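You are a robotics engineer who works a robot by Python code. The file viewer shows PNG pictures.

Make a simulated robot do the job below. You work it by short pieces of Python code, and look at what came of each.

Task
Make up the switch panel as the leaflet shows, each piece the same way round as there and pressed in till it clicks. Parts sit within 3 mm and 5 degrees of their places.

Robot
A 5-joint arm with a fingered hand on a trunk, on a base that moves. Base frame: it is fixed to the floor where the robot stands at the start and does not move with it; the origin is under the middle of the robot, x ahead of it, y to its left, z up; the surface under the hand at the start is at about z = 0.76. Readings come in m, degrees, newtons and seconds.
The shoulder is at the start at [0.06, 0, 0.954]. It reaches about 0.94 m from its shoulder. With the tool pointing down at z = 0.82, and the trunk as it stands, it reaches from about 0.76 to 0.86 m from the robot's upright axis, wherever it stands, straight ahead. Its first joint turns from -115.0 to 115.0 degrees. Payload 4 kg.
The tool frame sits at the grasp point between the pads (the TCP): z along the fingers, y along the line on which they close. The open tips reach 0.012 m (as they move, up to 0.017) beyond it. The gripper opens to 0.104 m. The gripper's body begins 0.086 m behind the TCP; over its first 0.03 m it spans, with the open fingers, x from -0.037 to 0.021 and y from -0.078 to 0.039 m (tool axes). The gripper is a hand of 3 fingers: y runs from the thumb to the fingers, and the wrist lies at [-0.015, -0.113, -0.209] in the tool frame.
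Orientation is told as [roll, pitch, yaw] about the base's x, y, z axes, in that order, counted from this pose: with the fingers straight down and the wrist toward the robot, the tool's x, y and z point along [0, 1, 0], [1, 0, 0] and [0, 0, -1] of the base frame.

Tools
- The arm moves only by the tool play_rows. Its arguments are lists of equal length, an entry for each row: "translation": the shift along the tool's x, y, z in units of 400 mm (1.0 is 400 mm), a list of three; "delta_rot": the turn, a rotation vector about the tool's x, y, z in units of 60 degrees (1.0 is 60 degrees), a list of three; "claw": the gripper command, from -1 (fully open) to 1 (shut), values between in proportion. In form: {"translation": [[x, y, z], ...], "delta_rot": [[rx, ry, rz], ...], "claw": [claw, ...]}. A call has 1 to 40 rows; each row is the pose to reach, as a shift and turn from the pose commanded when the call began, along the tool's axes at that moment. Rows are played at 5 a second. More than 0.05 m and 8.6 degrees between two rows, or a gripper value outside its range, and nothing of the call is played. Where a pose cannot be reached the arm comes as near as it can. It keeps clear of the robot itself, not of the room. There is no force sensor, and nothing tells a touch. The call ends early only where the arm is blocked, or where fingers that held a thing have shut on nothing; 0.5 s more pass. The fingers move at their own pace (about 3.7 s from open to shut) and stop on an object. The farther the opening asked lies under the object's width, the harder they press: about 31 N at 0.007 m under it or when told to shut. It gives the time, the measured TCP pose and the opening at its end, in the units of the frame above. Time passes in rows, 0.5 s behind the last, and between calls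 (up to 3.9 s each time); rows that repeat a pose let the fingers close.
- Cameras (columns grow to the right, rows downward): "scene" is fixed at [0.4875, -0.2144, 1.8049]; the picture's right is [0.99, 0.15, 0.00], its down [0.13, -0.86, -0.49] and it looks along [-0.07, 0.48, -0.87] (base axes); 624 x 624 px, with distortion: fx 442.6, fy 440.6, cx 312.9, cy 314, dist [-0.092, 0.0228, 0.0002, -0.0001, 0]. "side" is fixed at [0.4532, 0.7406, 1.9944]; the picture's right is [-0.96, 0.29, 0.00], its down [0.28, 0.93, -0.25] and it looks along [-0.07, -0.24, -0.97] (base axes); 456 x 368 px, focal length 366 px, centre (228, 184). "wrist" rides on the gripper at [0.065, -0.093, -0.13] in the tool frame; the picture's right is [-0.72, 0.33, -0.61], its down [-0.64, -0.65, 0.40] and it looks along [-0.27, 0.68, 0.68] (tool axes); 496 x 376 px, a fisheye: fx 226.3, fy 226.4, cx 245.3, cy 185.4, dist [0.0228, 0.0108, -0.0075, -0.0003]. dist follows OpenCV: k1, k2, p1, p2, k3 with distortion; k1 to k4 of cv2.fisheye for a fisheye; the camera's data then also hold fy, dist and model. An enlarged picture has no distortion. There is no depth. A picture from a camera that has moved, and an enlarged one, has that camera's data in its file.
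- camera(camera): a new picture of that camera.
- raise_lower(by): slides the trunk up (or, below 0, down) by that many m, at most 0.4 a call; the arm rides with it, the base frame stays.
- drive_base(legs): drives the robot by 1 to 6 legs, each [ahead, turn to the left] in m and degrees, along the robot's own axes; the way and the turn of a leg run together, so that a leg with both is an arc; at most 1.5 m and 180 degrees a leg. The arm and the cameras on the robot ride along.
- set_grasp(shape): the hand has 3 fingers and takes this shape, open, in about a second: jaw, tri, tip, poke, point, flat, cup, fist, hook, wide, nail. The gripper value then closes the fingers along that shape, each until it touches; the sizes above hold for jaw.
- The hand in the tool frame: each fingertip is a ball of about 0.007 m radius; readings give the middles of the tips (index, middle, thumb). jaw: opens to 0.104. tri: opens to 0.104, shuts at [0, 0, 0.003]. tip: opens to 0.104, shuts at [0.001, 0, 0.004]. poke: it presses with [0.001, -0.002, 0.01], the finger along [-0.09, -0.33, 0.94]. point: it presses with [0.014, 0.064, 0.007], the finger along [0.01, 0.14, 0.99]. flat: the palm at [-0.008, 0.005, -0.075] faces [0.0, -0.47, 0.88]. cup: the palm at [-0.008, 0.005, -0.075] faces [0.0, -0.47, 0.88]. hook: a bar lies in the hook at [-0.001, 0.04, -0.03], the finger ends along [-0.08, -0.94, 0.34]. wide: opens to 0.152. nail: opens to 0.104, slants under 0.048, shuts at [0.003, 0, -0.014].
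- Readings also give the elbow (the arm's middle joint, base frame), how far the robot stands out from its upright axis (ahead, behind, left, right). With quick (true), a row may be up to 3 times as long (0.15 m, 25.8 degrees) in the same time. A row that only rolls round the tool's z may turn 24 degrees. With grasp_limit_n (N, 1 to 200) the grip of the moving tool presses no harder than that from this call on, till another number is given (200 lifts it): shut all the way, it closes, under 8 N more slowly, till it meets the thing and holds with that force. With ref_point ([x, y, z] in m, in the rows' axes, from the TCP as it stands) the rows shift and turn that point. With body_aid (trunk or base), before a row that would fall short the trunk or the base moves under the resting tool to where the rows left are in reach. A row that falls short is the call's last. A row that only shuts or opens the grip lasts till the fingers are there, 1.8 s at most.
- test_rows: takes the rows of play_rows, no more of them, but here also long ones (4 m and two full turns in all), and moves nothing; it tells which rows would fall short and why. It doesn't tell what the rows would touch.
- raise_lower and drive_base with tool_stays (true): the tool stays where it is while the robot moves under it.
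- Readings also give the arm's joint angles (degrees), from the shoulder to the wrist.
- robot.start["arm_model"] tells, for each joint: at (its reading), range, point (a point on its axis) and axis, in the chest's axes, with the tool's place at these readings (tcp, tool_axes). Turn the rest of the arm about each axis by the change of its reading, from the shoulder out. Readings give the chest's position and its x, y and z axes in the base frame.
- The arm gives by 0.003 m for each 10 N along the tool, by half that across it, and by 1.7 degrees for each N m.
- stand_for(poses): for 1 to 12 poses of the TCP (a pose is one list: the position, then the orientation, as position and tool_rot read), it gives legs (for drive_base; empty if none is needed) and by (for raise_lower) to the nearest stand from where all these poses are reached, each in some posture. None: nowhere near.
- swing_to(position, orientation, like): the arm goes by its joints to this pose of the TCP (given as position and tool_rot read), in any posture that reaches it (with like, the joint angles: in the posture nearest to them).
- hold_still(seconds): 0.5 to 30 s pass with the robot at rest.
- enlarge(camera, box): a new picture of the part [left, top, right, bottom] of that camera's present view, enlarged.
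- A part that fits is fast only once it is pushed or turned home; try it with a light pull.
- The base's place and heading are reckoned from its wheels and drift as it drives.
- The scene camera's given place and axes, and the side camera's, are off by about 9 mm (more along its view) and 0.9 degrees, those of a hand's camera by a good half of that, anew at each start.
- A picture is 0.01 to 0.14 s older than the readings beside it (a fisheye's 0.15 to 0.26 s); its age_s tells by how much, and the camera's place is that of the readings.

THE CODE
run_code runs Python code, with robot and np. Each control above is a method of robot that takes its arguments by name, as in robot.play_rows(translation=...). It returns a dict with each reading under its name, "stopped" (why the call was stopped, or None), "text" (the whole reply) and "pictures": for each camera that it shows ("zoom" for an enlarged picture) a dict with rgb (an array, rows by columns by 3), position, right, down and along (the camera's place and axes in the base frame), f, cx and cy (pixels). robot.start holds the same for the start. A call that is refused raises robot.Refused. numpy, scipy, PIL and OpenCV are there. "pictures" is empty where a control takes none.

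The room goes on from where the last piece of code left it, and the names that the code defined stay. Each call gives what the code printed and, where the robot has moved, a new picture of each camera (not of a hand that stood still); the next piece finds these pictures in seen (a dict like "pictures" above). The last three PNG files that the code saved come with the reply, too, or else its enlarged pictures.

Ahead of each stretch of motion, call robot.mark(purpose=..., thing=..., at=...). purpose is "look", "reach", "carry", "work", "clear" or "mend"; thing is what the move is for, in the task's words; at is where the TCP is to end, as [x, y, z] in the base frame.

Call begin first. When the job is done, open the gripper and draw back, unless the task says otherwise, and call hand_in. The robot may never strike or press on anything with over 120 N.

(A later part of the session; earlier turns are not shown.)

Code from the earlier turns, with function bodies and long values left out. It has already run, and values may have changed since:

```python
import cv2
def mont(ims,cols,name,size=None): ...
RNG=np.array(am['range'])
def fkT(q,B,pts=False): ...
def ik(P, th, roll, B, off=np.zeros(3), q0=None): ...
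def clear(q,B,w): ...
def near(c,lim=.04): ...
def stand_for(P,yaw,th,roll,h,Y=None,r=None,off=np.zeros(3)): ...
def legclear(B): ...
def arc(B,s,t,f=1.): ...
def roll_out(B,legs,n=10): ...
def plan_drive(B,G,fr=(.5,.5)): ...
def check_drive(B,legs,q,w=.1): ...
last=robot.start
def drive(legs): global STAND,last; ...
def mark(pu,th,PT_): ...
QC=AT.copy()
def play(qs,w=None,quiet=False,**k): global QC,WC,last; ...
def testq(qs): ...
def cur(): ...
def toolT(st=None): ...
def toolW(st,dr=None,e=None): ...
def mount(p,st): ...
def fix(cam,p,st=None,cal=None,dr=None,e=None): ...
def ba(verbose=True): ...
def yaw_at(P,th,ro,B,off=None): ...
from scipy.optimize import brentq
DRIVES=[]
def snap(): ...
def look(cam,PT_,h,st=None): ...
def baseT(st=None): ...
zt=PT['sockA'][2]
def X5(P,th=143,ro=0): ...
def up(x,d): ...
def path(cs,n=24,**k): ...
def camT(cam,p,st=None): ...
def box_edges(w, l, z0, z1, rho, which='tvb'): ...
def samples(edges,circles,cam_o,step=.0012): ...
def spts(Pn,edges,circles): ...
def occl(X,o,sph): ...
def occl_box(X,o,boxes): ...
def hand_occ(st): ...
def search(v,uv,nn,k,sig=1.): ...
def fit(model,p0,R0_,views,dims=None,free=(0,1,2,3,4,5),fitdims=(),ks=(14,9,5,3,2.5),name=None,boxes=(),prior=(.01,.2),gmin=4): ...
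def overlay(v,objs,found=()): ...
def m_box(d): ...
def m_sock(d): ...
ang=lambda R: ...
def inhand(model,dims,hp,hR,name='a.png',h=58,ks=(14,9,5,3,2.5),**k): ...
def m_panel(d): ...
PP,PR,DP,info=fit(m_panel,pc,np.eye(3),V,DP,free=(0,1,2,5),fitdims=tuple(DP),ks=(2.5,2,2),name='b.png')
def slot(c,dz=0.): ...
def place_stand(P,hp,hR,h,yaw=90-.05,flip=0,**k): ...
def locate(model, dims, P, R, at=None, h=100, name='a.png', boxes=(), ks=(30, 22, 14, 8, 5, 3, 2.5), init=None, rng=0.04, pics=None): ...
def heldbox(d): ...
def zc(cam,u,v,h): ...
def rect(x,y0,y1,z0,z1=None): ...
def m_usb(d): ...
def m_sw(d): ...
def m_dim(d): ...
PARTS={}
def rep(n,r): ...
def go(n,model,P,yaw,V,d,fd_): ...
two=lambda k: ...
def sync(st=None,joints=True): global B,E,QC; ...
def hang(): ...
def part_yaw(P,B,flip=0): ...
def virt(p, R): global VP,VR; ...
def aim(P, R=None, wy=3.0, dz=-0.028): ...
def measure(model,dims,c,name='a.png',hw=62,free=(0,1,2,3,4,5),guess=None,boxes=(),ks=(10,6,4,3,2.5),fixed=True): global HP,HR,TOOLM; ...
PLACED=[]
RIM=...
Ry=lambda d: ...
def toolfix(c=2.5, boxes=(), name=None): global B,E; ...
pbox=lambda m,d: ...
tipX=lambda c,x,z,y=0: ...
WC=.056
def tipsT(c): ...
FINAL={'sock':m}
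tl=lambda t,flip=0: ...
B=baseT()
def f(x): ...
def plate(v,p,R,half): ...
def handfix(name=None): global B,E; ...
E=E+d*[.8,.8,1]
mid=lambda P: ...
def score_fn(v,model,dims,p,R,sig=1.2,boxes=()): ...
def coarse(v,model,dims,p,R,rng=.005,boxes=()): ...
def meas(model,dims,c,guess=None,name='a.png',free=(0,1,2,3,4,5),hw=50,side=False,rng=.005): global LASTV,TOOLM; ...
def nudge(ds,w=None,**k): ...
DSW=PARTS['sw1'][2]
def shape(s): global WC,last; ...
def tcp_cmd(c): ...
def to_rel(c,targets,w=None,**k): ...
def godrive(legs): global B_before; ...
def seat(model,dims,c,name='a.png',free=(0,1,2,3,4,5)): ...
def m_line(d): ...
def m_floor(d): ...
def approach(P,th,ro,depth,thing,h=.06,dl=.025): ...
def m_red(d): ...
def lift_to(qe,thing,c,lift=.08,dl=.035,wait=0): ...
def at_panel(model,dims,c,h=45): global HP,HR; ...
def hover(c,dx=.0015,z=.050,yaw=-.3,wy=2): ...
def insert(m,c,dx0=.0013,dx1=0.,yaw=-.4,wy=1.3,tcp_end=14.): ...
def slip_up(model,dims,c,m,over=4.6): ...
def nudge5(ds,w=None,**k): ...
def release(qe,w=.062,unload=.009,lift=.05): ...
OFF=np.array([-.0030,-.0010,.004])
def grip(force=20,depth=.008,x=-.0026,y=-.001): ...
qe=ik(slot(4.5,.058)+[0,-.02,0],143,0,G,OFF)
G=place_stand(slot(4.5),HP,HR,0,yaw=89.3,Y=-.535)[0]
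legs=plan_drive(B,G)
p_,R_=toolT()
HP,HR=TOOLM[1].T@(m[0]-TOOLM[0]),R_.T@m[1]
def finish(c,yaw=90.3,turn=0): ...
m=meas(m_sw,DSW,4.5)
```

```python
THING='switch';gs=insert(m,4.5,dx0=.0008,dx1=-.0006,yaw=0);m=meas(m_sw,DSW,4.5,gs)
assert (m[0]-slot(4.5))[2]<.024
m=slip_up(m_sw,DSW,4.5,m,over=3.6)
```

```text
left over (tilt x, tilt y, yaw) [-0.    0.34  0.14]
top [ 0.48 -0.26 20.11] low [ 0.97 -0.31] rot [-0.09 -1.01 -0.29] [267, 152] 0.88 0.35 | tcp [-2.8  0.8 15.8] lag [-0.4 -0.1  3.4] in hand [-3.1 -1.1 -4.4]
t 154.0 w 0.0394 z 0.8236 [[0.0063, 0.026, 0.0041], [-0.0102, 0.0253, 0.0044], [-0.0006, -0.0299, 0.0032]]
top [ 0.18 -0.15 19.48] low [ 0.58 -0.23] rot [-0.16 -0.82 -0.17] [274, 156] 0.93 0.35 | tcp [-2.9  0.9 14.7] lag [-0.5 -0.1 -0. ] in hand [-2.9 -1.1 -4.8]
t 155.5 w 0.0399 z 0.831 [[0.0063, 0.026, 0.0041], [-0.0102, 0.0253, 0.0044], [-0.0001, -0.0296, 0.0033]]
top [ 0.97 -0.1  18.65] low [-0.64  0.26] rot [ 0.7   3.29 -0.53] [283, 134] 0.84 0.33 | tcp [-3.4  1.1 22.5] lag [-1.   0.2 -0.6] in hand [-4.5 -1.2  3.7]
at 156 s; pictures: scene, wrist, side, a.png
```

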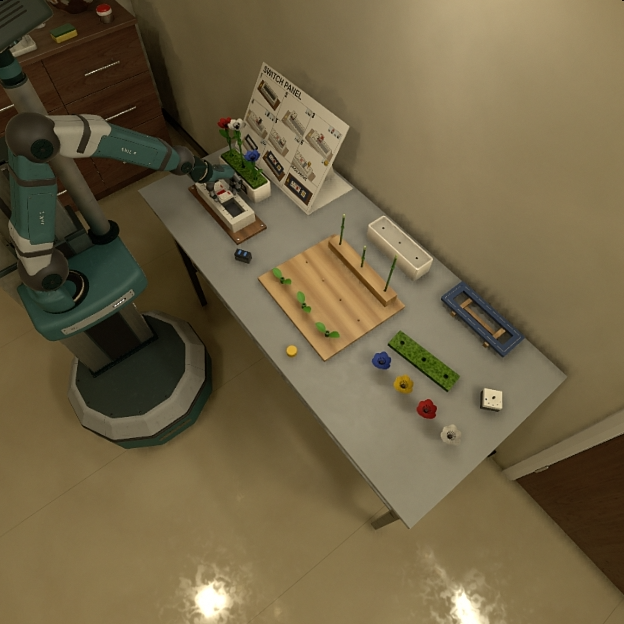

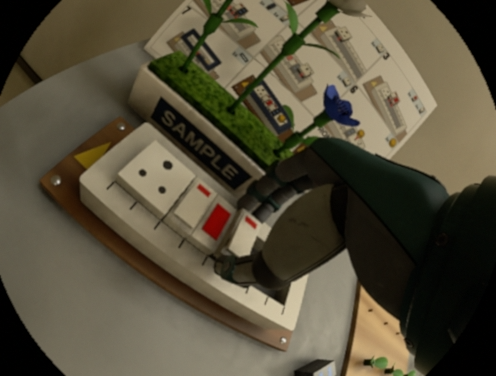

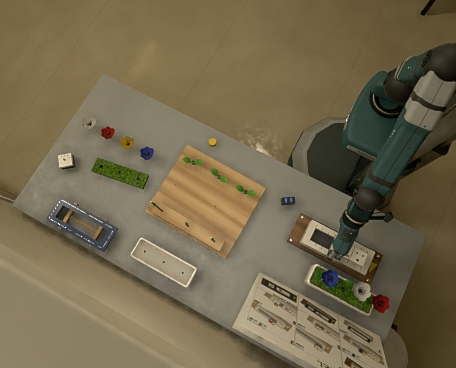

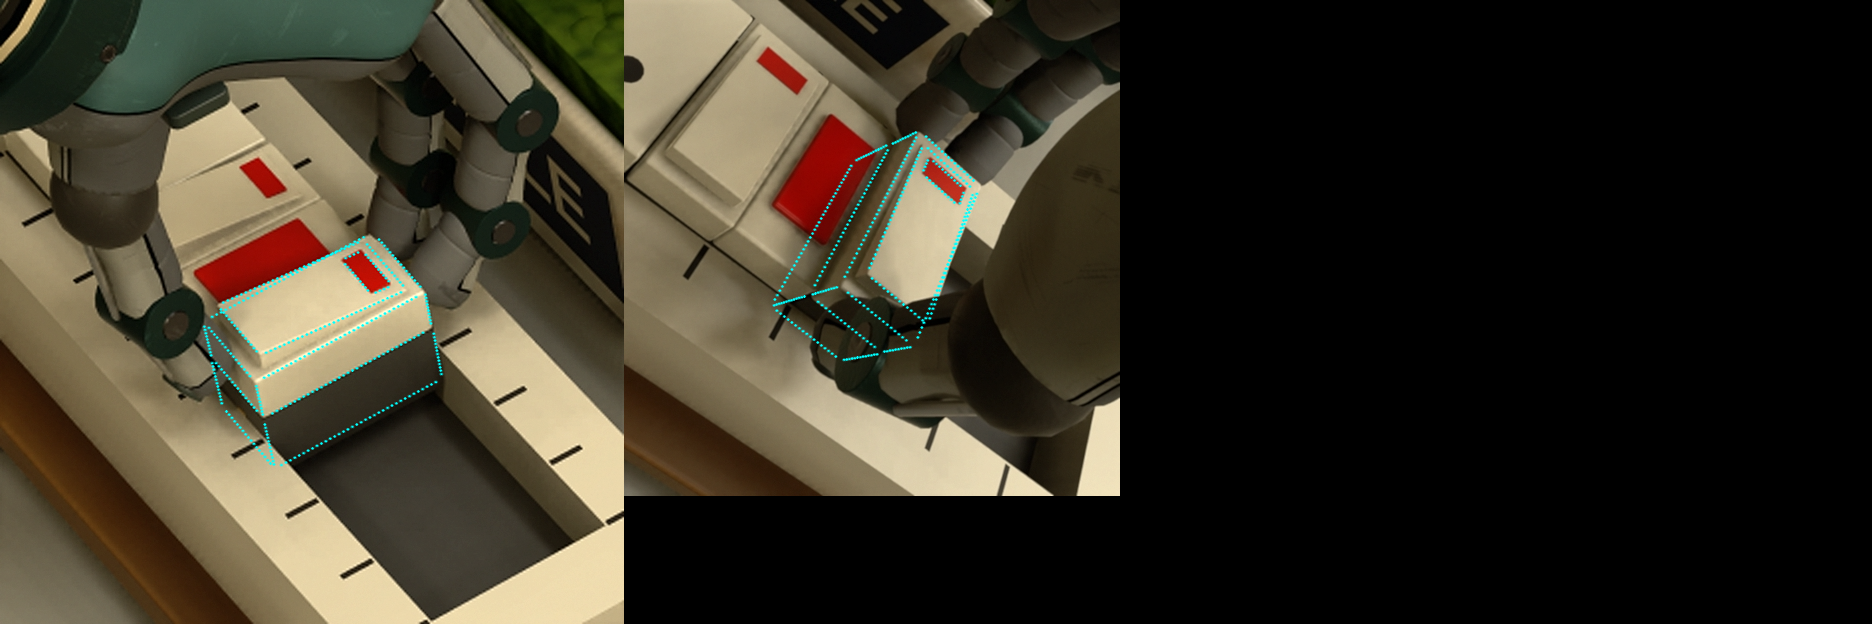

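```python
import inspect
m=meas(m_sw,DSW,4.5,guess=m)
print(QC,WC,B,THING,PLACED,RIM)
print(last['text'])
```

```text
top [ 1.02 -0.03 18.54] low [-0.53  0.38] rot [ 0.82  3.2  -0.57] [285, 140] 0.84 0.38 | tcp [-3.4  1.1 22.5] lag [-1.   0.2 -0.6] in hand [-4.6 -1.2  3.8]
[-93.4965  19.0027   0.     115.6076   0.       8.3343   3.1375] 0 [-0.0071 -0.5342 -0.2054] switch [(array([-0.0712,  0.0017,  0.8209]), array([[ 1.    ,  0.0008,  0.    ],
       [-0.0008,  1.    ,  0.    ],
       [ 0.    ,  0.    ,  1.    ]]), [-0.0223, -0.0224, -0.03], [0.0223, 0.0224, 0]), (array([-0.0375,  0.0016,  0.8209]), array([[ 1.    ,  0.0008,  0.    ],
       [-0.0008,  1.    ,  0.    ],
       [ 0.    ,  0.    ,  1.    ]]), [-0.011, -0.0224, -0.03], [0.0115, 0.0224, 0.001]), (array([-0.0151,  0.0016,  0.8209]), array([[ 1.    ,  0.0008,  0.    ],
       [-0.0008,  1.    ,  0.    ],
       [ 0.    ,  0.    ,  1.    ]]), [-0.011, -0.0224, -0.03], [0.0115, 0.0224, 0.0005])] [(array([-0.0039,  0.0016,  0.8089]), array([[ 1.    ,  0.0008,  0.    ],
       [-0.0008,  1.    ,  0.    ],
       [ 0.    ,  0.    ,  1.    ]]), [-0.111, -0.041, -0.04], [0.111, np.float64(-0.02281645776760851), 0]), (array([-0.0039,  0.0016,  0.8089]), array([[ 1.    ,  0.0008,  0.    ],
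       [-0.0008,  1.    ,  0.    ],
       [ 0.    ,  0.    ,  1.    ]]), [-0.111, np.float64(0.02281645776760851), -0.04], [0.111, 0.041, 0]), (array([-0.0039,  0.0016,  0.8089]), array([[ 1.    ,  0.0008,  0.    ],
       [-0.0008,  1.    ,  0.    ],
       [ 0.    ,  0.    ,  1.    ]]), [-0.111, -0.041, -0.04], [np.float64(-0.09018947705063415), 0.041, 0]), (array([-0.0039,  0.0016,  0.8089]), array([[ 1.    ,  0.0008,  0.    ],
       [-0.0008,  1.    ,  0.    ],
       [ 0.    ,  0.    ,  1.    ]]), [np.float64(0.09018947705063415), -0.041, -0.04], [0.111, 0.041, 0])]
time_s: 155.5
position: [0.0526, 0.744, 0.831]
tool_rot: [1.8, 0.0, 49.9]
gripper_width: 0.0399
shape: jaw
fingertips: [[0.0063, 0.026, 0.0041], [-0.0102, 0.0253, 0.0044], [-0.0001, -0.0296, 0.0033]]
joint angles: [-93.4, 18.9, 0.0, 115.8, 0.0, 8.2, 3.1]
elbow: [-0.1758, 0.4224, 1.2622]
joints allow a turn about the tool's z of: [0.0, 0.0]
trunk travel left (down, up): [-0.467, 0.523]
robot x, y, heading: [-0.3104, 0.3478, -40.9]
stands out: [0.286, 0.286, 0.599, 0.326]
chest position: [-0.3086, 0.3478, 0.9544]
chest axes: [[0.7532, -0.6578, 0.0], [0.6578, 0.7532, -0.0004], [0.0003, 0.0003, 1.0]]
at 156 s; pictures: a.png
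```

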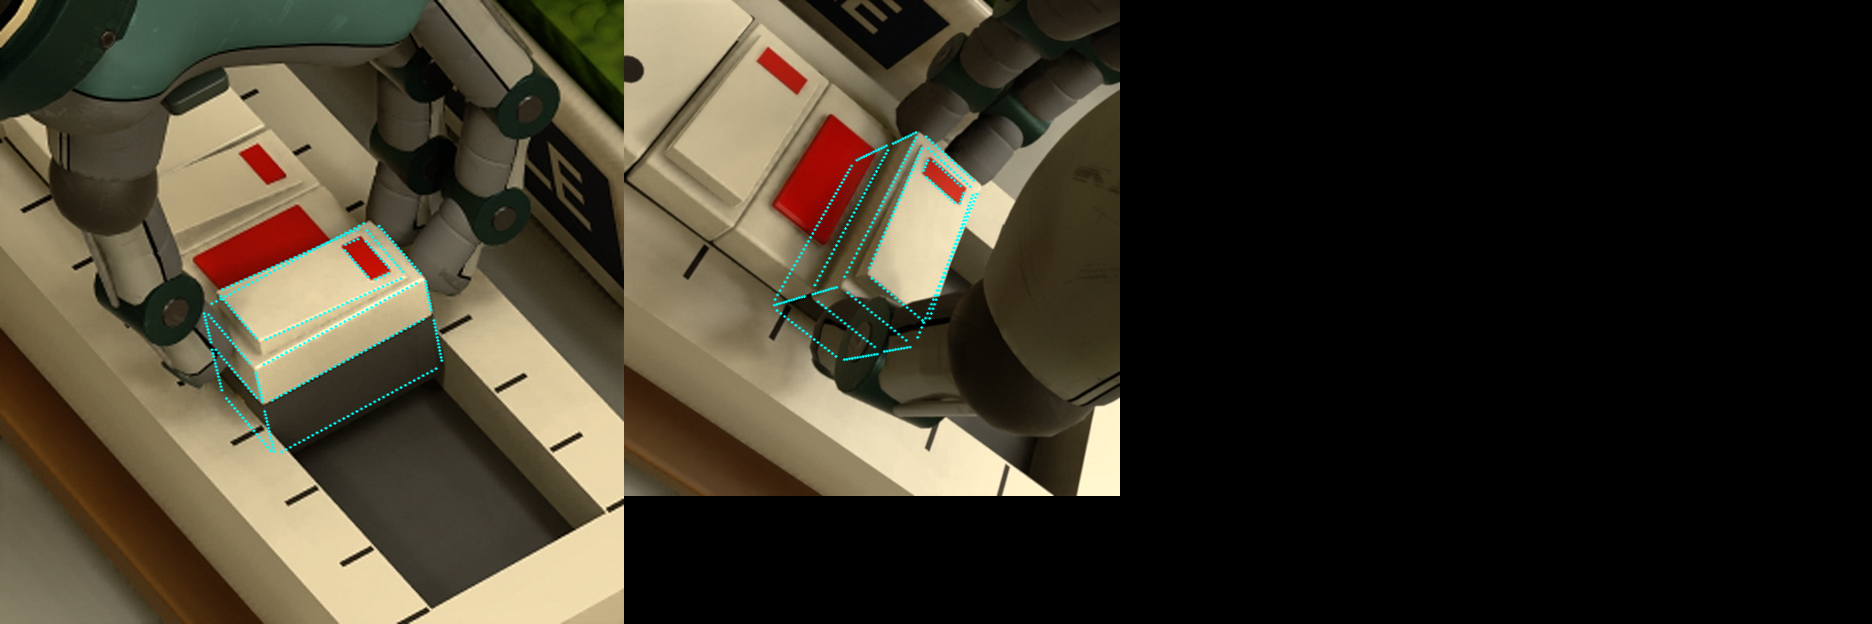

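```python
mark('work','switch',slot(4.5,.014))
nudge([(-.05*d,0,-d) for d in(.5,1,2,4,6,8,10,12,13.5,14,14)],0,grasp_limit_n=25)
m=meas(m_sw,DSW,4.5,guess=(slot(4.5,.013)+[.0008,0,0],PR),rng=.004)
```

```text
t 157.8 w 0.0362 z 0.8233 [[0.0044, 0.0247, 0.0035], [-0.0104, 0.0233, 0.0025], [-0.0007, -0.0286, 0.0032]]
top [ 0.62 -0.54 12.93] low [0.1  0.22] rot [ 1.52  1.09 -1.19] [250, 130] 0.9 0.33 | tcp [-3.8  1.3 15.7] lag [-0.7  0.4  6.6] in hand [-4.5 -1.9  2.7]
at 158 s; pictures: scene, wrist, side, a.png
```

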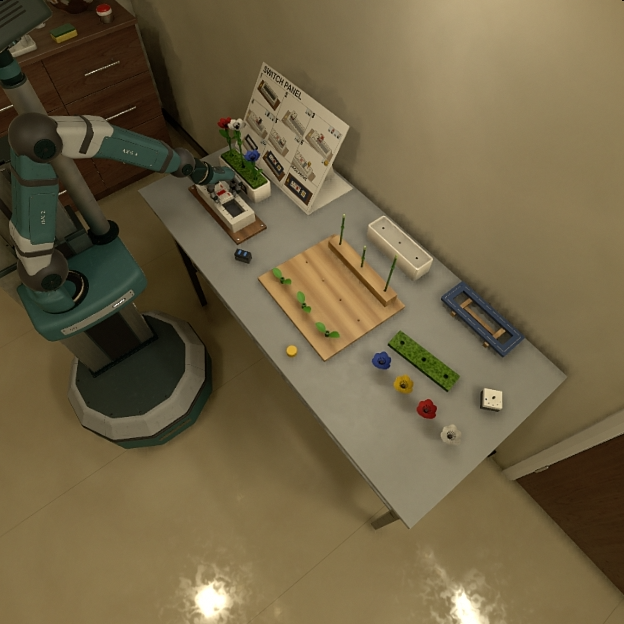

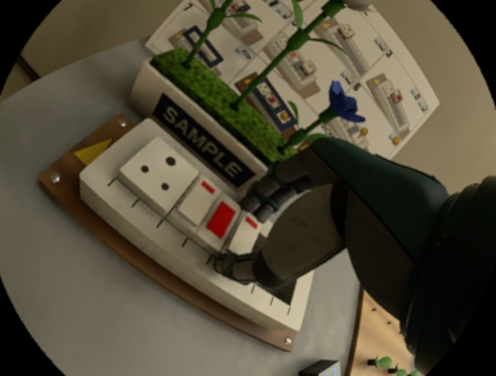

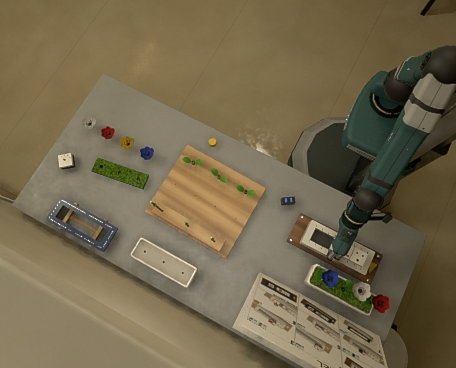

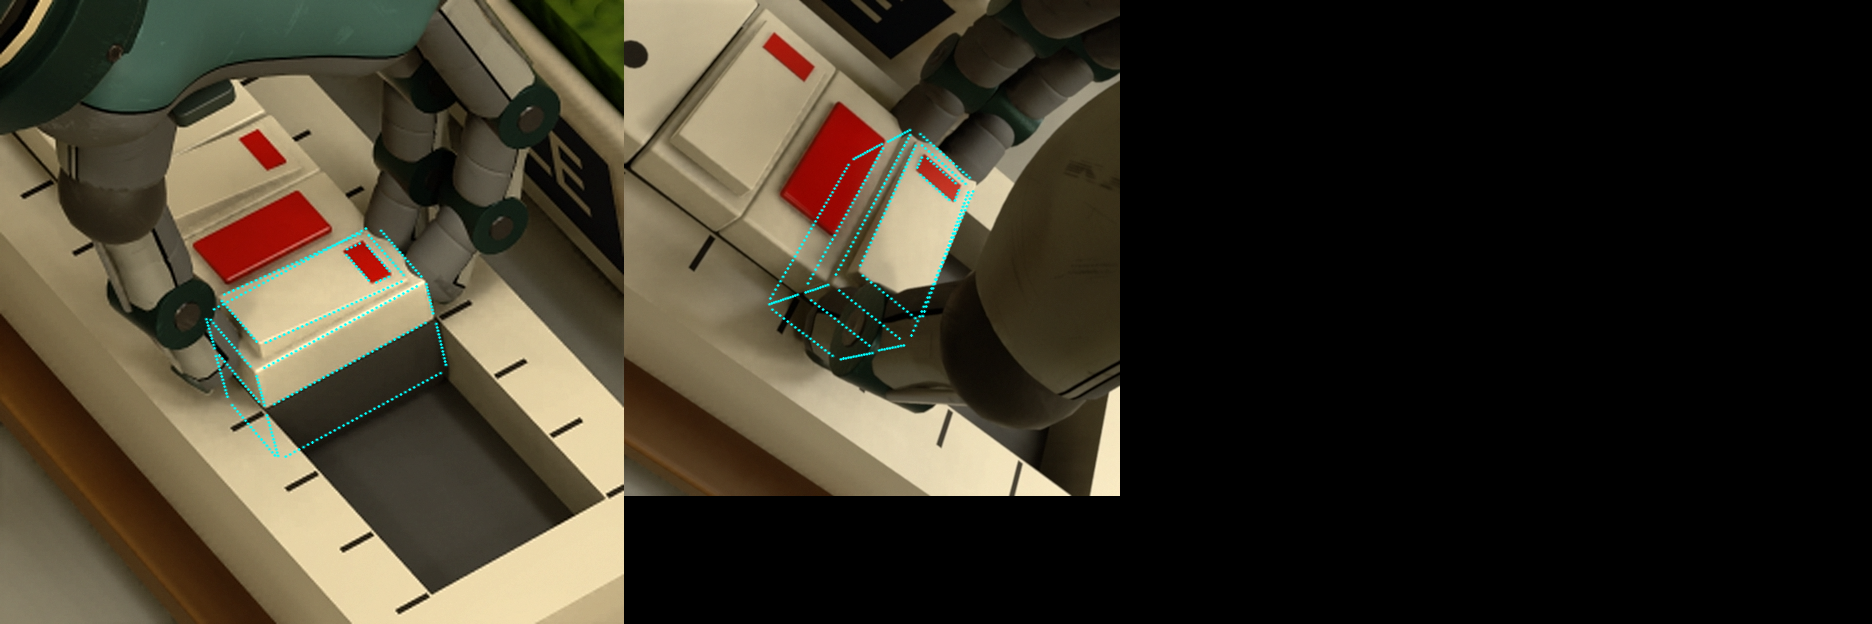

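```python
nudge5([(0,.3,-1,.5,0),(0,.6,-2,1,0),(0,.8,-3,1.5,0),(0,.8,-3.3,1.5,0),(0,.8,-3.3,1.5,0)])
m=meas(m_sw,DSW,4.5,guess=m,rng=.003)
```

```text
t 158.9 w 0.0361 [[0.0044, 0.0247, 0.0035], [-0.0104, 0.0233, 0.0025], [-0.0007, -0.0286, 0.0032]]
top [ 0.53 -0.02 11.9 ] low [0.18 0.13] rot [ 0.29  0.74 -0.9 ] [249, 114] 0.88 0.32 | tcp [-3.7  1.9 14.2] lag [-0.5  0.1  8.4] in hand [-4.2 -2.   2.2]
at 159 s; pictures: scene, wrist, side, a.png
```

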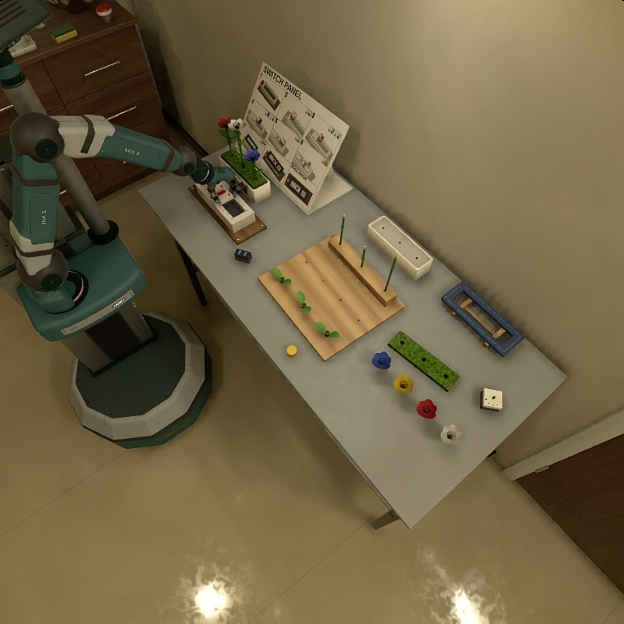

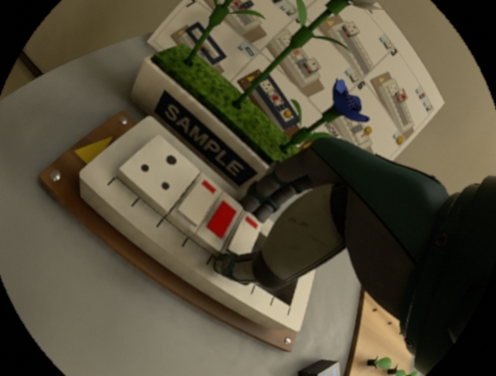

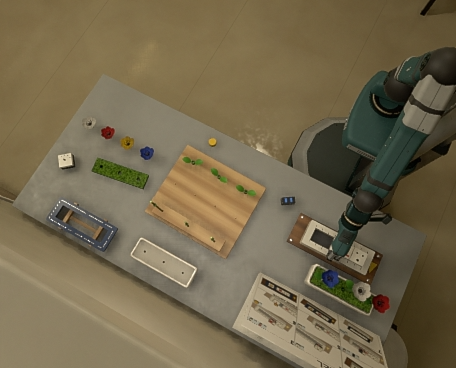

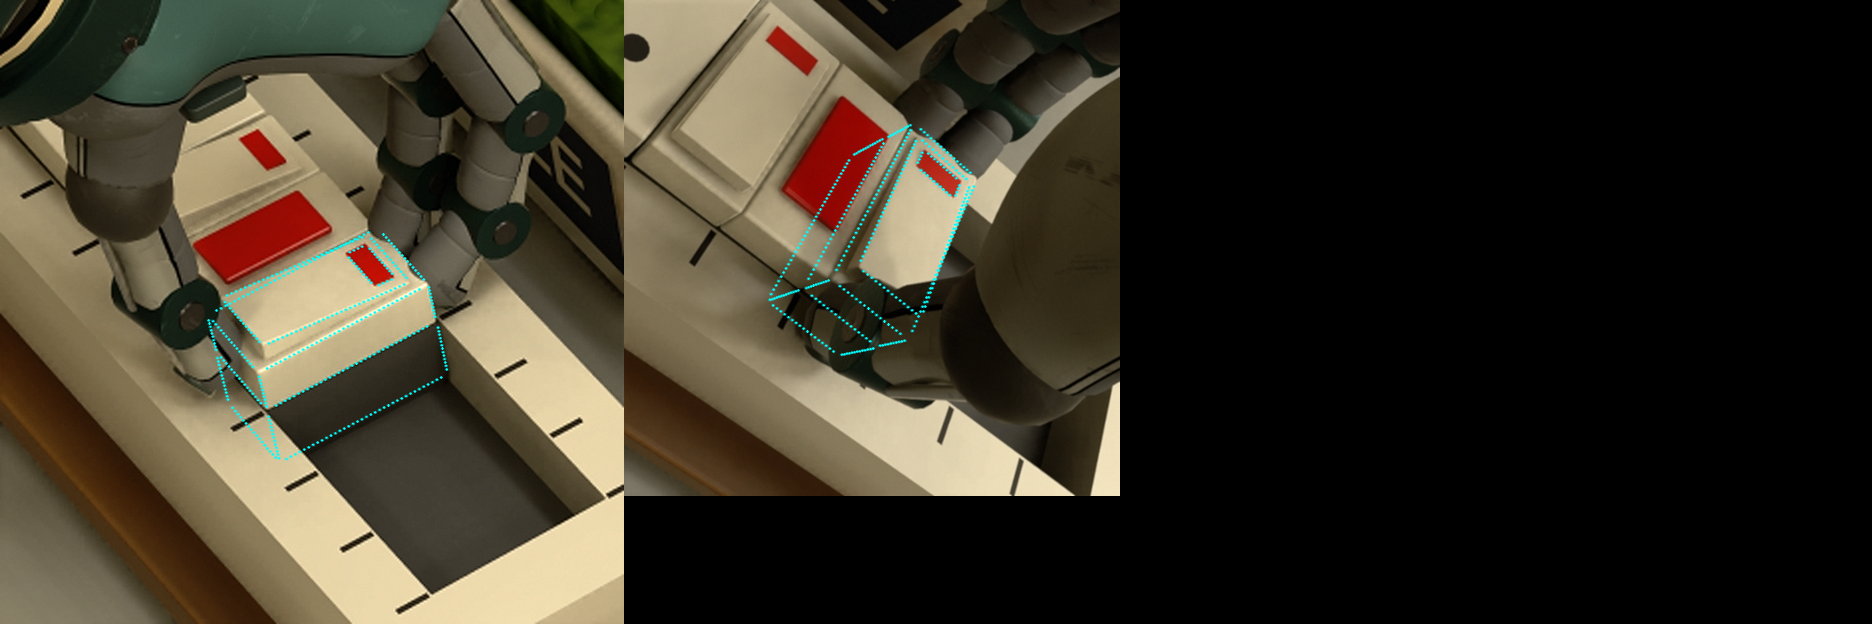

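```python
mark('work','switch',slot(4.5,.016))
nudge([(0,0,3),(0,0,7),(0,0,10),(0,0,11.8),(0,0,11.8)])
m=meas(m_sw,DSW,4.5,guess=m,rng=.003)
```

```text
t 160.2 w 0.0353 z 0.8246 [[0.0047, 0.024, 0.0045], [-0.0108, 0.0238, 0.0042], [-0.0007, -0.0286, 0.0032]]
top [ 0.68  0.03 11.94] low [0.12 0.13] rot [ 0.18  1.15 -0.92] [248, 120] 0.88 0.33 | tcp [-3.5  1.9 15.6] lag [-0.4  0.1 -2. ] in hand [-4.3 -1.8  3.5]
at 160 s; pictures: scene, wrist, side, a.png
```

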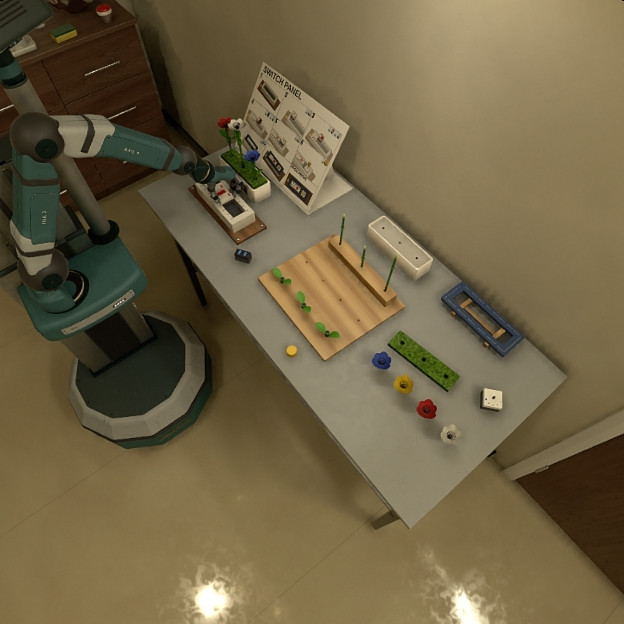

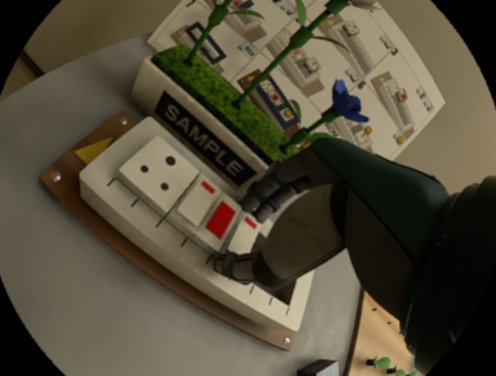

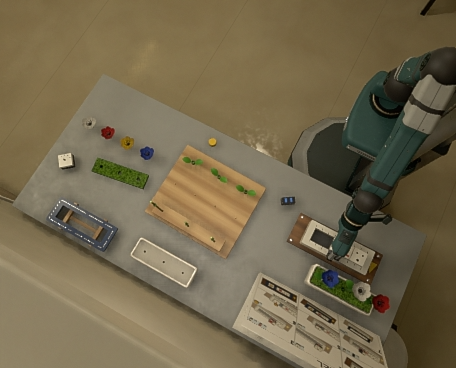

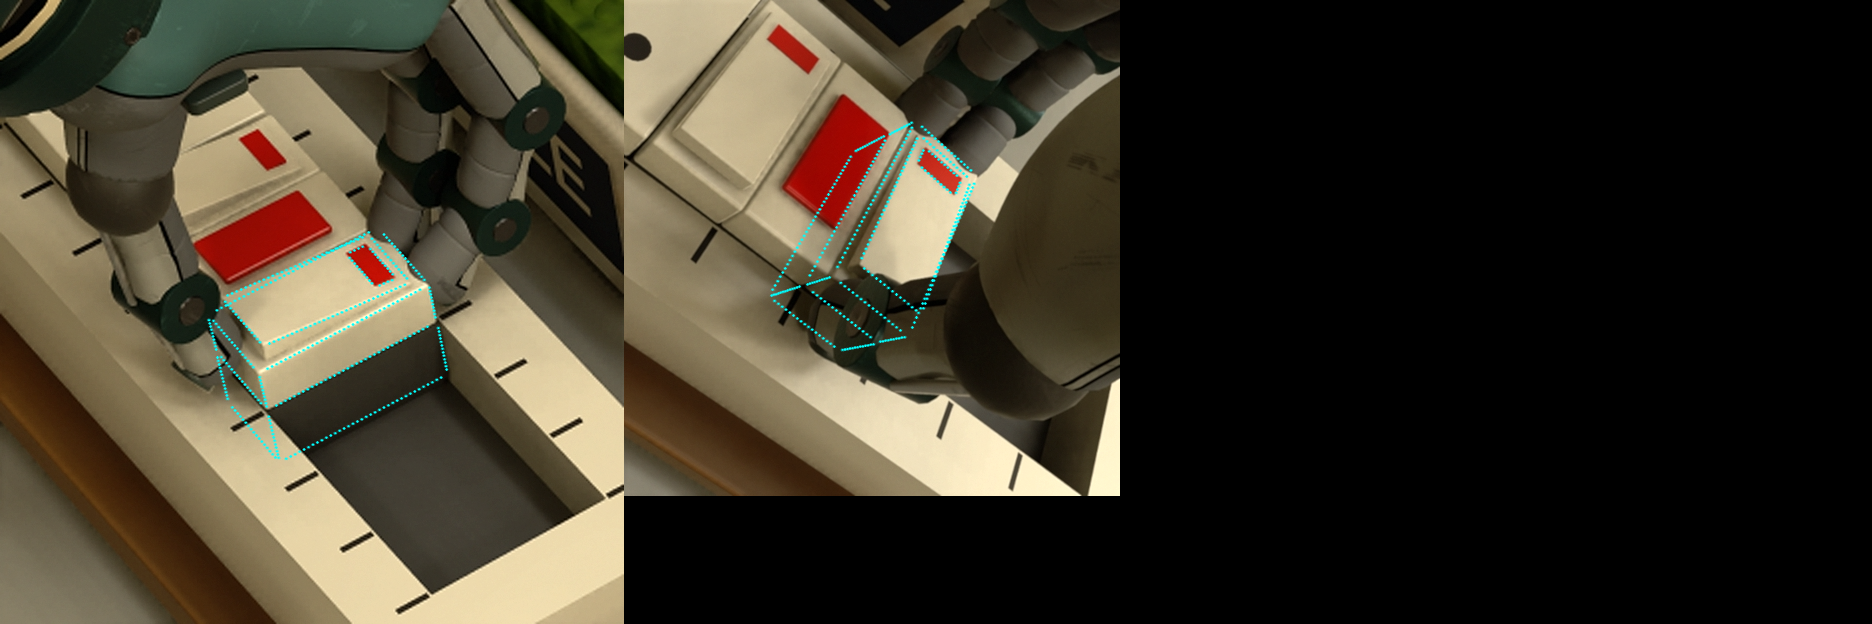

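```python
PLACED.append((slot(4.5,.012),PR,[-.011,-.0224,-.03],[.0115,.0224,.001]))
print({k:(v if k!='usb' else None) is None for k,v in PARTS.items()}); print(PARTS['usb']); print(PARTS['dim']); print(FINAL)
for d in DRIVES[-6:]: print(d)
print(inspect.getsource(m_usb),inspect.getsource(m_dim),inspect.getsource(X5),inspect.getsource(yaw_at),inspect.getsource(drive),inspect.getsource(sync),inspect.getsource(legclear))
Pu=np.array([.2021,-.0673,zt])
for t in(0,2,3,4,5):
    th,ro=tl(t);print(t,th,ro,stand_for(Pu,32.7,th,ro,B[2],Y=-.533,off=OFF),stand_for(slot(5.5),90,th,ro,B[2],Y=-.534,off=OFF))
```

```text
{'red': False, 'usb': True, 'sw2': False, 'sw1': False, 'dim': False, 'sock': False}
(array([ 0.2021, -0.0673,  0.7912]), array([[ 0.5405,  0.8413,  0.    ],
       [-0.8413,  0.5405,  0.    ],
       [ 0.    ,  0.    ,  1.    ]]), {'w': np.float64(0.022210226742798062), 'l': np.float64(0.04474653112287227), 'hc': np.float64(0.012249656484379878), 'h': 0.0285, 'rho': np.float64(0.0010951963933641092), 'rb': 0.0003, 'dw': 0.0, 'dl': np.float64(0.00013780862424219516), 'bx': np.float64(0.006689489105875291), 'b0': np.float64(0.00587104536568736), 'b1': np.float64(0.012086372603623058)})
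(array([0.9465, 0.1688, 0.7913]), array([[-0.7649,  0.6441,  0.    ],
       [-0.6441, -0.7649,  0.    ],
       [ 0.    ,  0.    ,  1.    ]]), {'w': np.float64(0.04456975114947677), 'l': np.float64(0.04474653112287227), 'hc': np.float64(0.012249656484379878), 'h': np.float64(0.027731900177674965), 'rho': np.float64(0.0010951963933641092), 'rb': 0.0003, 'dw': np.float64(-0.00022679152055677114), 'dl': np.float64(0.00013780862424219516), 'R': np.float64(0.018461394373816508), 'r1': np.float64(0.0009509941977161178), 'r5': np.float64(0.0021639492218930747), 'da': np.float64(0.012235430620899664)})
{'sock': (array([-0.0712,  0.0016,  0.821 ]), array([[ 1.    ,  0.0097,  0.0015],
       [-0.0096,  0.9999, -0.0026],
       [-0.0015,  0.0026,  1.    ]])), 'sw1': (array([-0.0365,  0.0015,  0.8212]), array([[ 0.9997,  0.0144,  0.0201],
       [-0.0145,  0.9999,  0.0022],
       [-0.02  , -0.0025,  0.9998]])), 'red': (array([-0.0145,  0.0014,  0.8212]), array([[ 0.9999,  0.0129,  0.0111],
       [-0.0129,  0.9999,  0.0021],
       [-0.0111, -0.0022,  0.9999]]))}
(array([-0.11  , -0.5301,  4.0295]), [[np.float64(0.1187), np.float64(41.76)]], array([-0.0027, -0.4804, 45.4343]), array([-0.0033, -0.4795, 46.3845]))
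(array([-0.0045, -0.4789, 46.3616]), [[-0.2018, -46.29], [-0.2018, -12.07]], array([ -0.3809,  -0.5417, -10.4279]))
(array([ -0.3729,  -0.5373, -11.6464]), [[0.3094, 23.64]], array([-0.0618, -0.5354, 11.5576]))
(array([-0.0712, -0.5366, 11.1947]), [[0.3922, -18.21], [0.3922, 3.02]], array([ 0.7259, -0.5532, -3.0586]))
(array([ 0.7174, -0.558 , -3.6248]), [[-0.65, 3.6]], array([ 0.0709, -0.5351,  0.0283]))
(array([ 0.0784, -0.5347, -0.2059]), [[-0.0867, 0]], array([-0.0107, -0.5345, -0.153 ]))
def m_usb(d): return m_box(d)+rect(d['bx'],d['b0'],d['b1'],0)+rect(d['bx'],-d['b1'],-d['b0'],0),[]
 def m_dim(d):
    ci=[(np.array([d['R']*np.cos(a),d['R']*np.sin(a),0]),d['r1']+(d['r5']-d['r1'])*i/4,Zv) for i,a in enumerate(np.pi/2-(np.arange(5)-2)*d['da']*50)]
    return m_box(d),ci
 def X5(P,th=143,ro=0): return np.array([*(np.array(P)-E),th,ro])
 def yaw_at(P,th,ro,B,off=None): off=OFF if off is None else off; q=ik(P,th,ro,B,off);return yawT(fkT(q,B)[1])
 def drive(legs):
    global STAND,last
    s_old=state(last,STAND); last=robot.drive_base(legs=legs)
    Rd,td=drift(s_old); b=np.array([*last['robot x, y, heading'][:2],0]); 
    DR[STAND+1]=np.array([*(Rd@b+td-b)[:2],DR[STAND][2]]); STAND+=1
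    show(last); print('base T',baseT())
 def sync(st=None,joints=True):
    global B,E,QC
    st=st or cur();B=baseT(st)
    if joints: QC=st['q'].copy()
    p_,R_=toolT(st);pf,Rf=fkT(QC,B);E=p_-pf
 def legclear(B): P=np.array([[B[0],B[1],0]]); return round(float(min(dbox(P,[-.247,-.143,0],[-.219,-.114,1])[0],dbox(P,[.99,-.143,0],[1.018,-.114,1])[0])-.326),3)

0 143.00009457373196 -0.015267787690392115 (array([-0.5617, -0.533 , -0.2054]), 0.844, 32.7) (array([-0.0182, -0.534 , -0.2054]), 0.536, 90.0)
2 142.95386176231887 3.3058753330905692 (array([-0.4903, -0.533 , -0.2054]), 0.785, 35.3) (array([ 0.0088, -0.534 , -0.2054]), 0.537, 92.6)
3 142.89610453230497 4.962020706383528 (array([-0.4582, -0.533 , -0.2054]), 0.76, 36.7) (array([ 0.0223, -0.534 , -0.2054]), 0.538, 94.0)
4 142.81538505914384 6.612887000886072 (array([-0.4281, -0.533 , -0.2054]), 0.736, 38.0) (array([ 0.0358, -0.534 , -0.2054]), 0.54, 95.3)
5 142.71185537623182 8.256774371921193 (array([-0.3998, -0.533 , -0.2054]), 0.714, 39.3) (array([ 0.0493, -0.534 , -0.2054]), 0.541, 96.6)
at 160 s; pictures: none, as the robot has not moved
```

```python
Pu,Ru,DU=PARTS['usb'];th,ro=tl(2.5)
G,r_,az_=stand_for(Pu,32.7,th,ro,B[2],Y=-.5325,off=OFF);print(G,r_,az_)
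qe=ik(Pu+[0,0,.085],th,ro,G,OFF);print(qe)
legs=[[round(-float(np.hypot(*(G-B)[:2])),4),0]];check_drive(B,legs,qe,.062)
mark('clear','switch',fkT(qe,B)[0])
release(qe,unload=-.002,lift=.06)
FINAL['sw2']=seat(m_sw,DSW,4.5)
```

```text
[-0.4733 -0.5325 -0.2054] 0.771 36.0
[-36.2077  56.0358   0.      43.873    0.      43.0191   4.1345]
legs [[-0.4662, 0]] end [-0.4733 -0.5325 -0.2054] leg clr 0.064 Y -0.534 -0.532 tcpY max -0.064 {'heads': 0.05}
25 rows; clearance {'flowers': -0.001, 'planter': 0.025, 'stems': 0.023} joint margin [ 18.  36.  33.  72. 168.]
seat 4.5 [ 0.94 -0.23 12.41] [-0.09  1.2  -0.73] 0.93 0.28
at 166 s; pictures: scene, wrist, side, a.png
```

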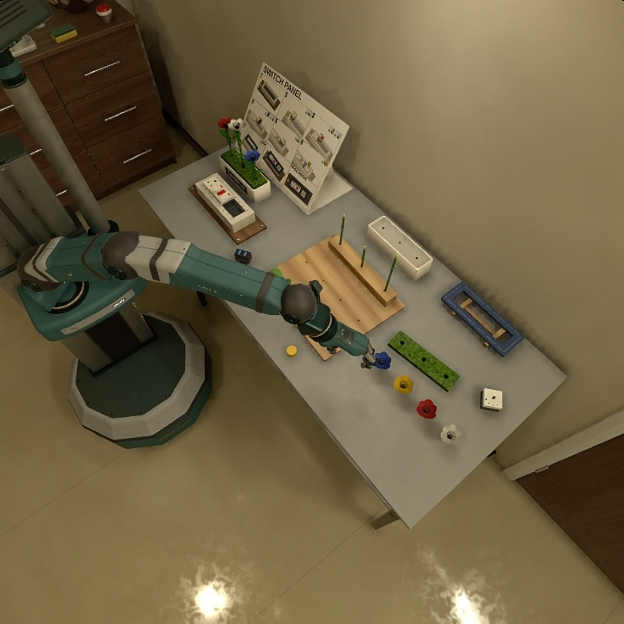

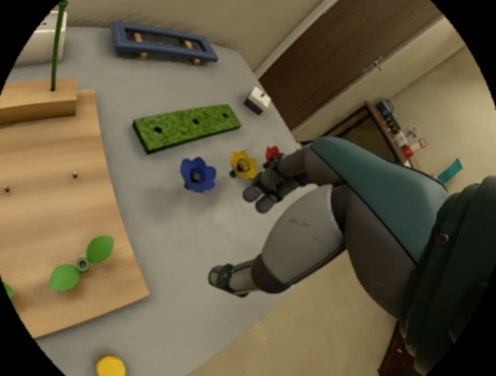

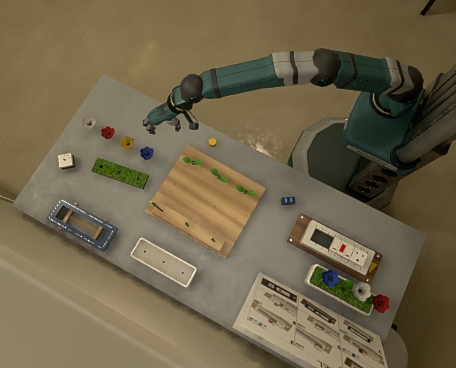

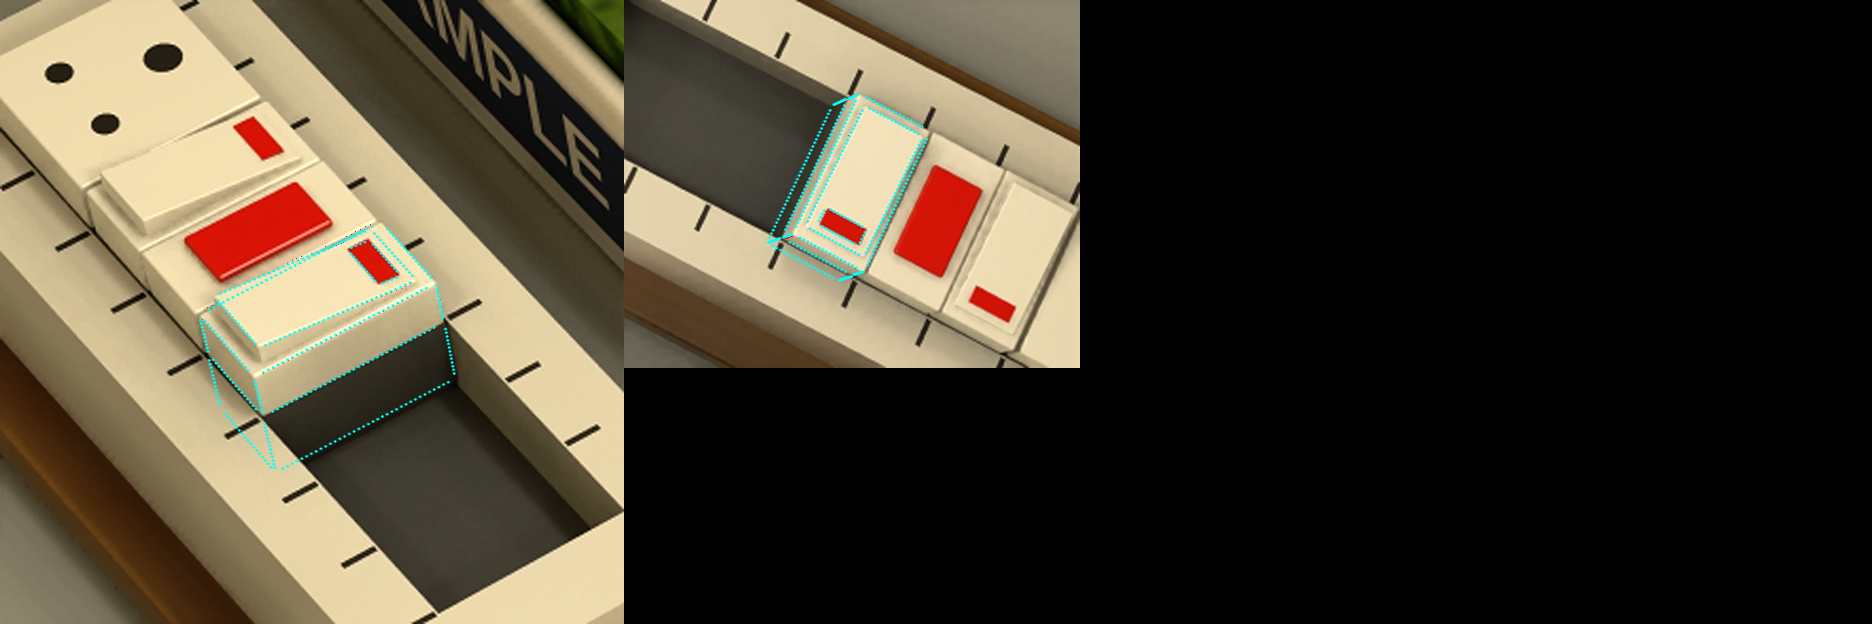

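```python
from PIL import Image
a=robot.start['pictures']['scene']['rgb'];b=seen['scene']['rgb']
a2=robot.start['pictures']['side']['rgb'];b2=seen['side']['rgb']
cr=lambda im,x0,y0,x1,y1:cv2.resize(im[y0:y1,x0:x1],(500,500),interpolation=cv2.INTER_CUBIC)
Image.fromarray(np.hstack([cr(a,195,105,295,205),cr(b,195,105,295,205),cr(a2,298,245,398,345),cr(b2,298,245,398,345)])).save('a.png')
st=snap()
WF1=[camT('wrist',look('wrist',np.array(P_),h,st),st) for P_,h in(([.775,.326,.785],62),([.71,.326,.785],40),([.84,.326,.785],36),([.9465,.1688,.79],25),([.532,-.135,.775],30))]
mont([v['rgb'] for v in WF1],3,'b.png')
```

```text
at 166 s; pictures: a.png, b.png
```

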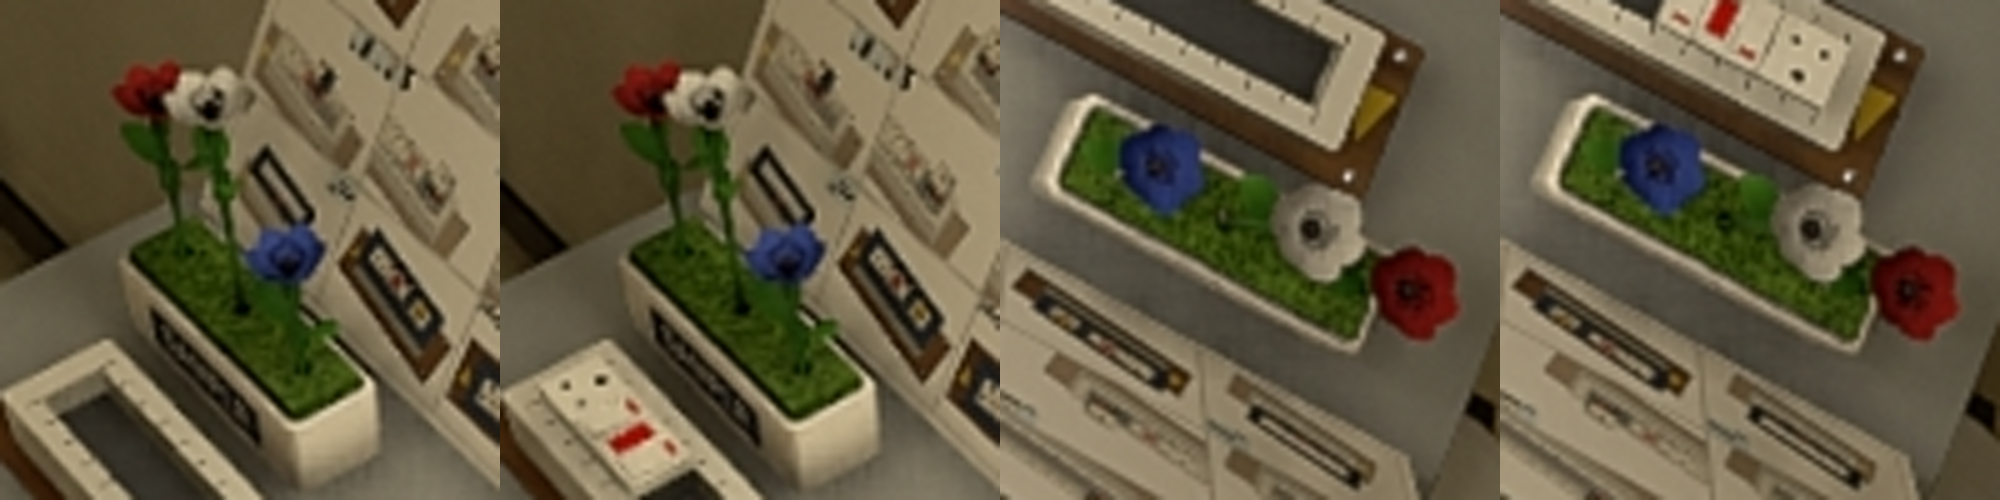

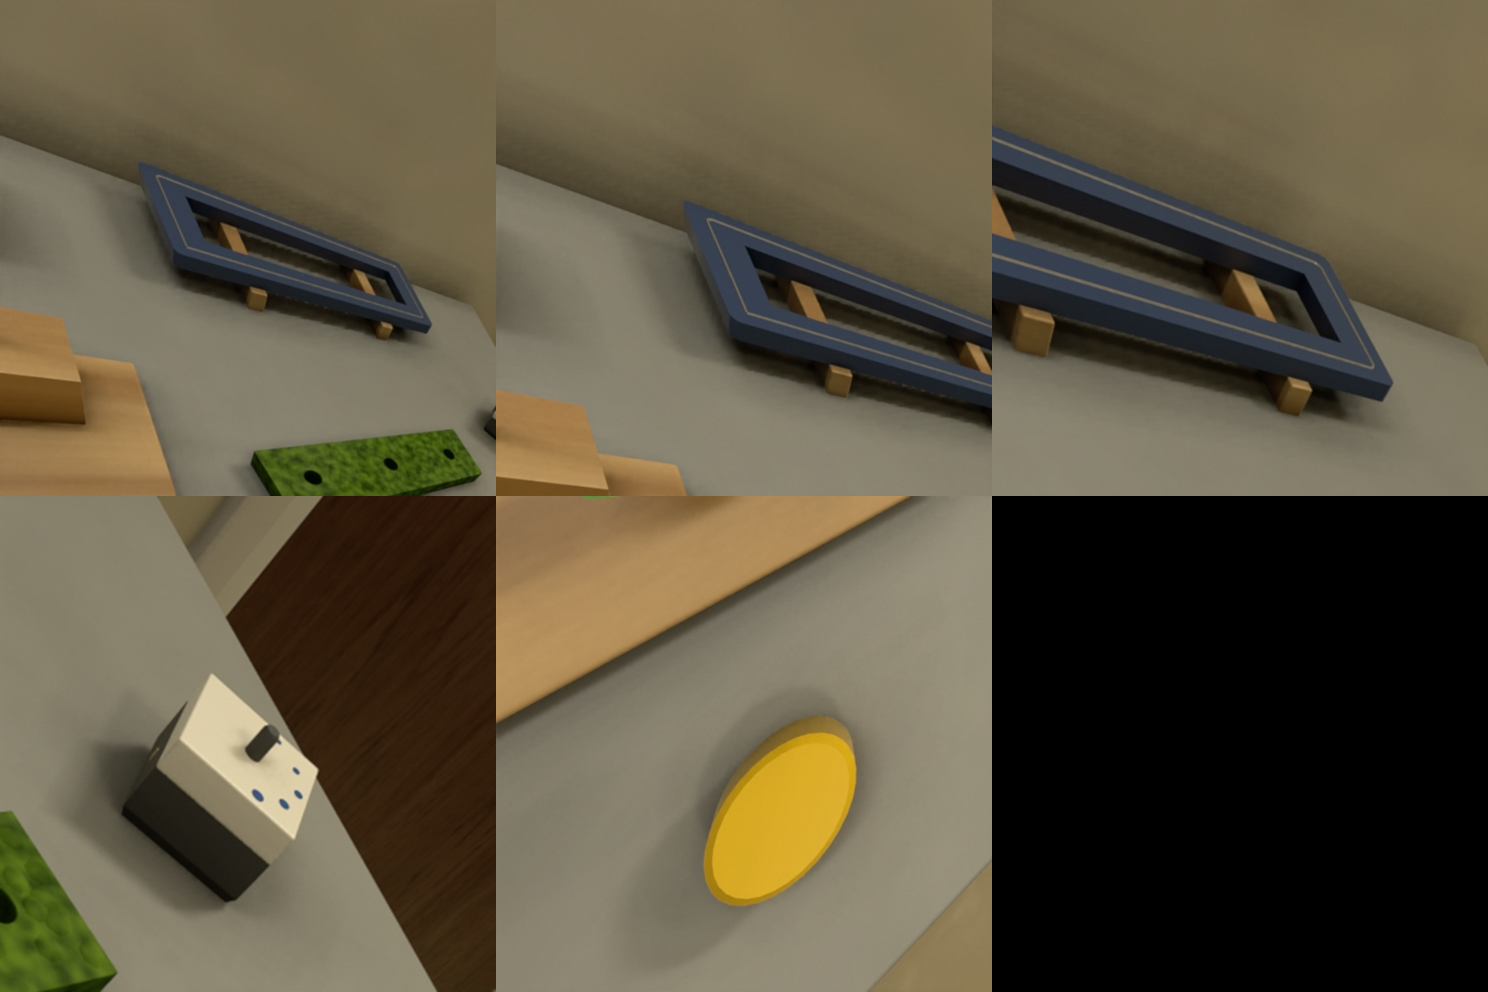

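```python
def check(qs,B,w,lim=.003):
    cs=[clear(q,B,w) for q in qs];qs=np.array(qs);m=[0,1,3,5,6];mn={k:min(c[k] for c in cs) for k in cs[0]}
    print(len(qs),'rows; clearance',near(mn),'joint margin',np.minimum(qs-RNG[:,0],RNG[:,1]-qs).min(0)[m].round(0))
    assert min(mn.values())>lim,'too near'
THING='USB module'
mark('reach',THING,Pu+[0,0,.089]);godrive(legs)
print(locate(m_usb,DU,Pu,Ru,h=60,rng=.025));sync();print(B,E,yaw_at(Pu,th,ro,B))
```

```text
{'stopped': None, 'time_s': 168.9, 'position': [0.1516, 0.578, 0.8782], 'tool_rot': [2.4, 0.0, -7.7], 'gripper_width': 0.0609, 'fingertips': [[0.0057, 0.0374, 0.0035], [-0.0109, 0.038, 0.0042], [0.0003, -0.0395, 0.0036]], 'joint angles': [-36.2, 56.2, 0.0, 43.7, 0.0, 43.0, 4.0], 'robot x, y, heading': [-0.6685, 0.6625, -40.6], 'chest position': [-0.6673, 0.6604, 0.9541]}
base T [-0.4825 -0.5328  0.3023]
seen off by [ 0.2  2.1 -2.1] 0.11 {'n': [337], 'inl': 0.99, 'med': 0.13, 'sd': [0.18, 0.03, 0.34, 2.56]}
base T [-0.4836 -0.5336  0.1877]
-0.0020737951378762
[-0.4836 -0.5336  0.1877] [ 0.0016 -0.0001 -0.0013] 32.28940122386046
at 169 s; pictures: scene, wrist, side, a.png
```

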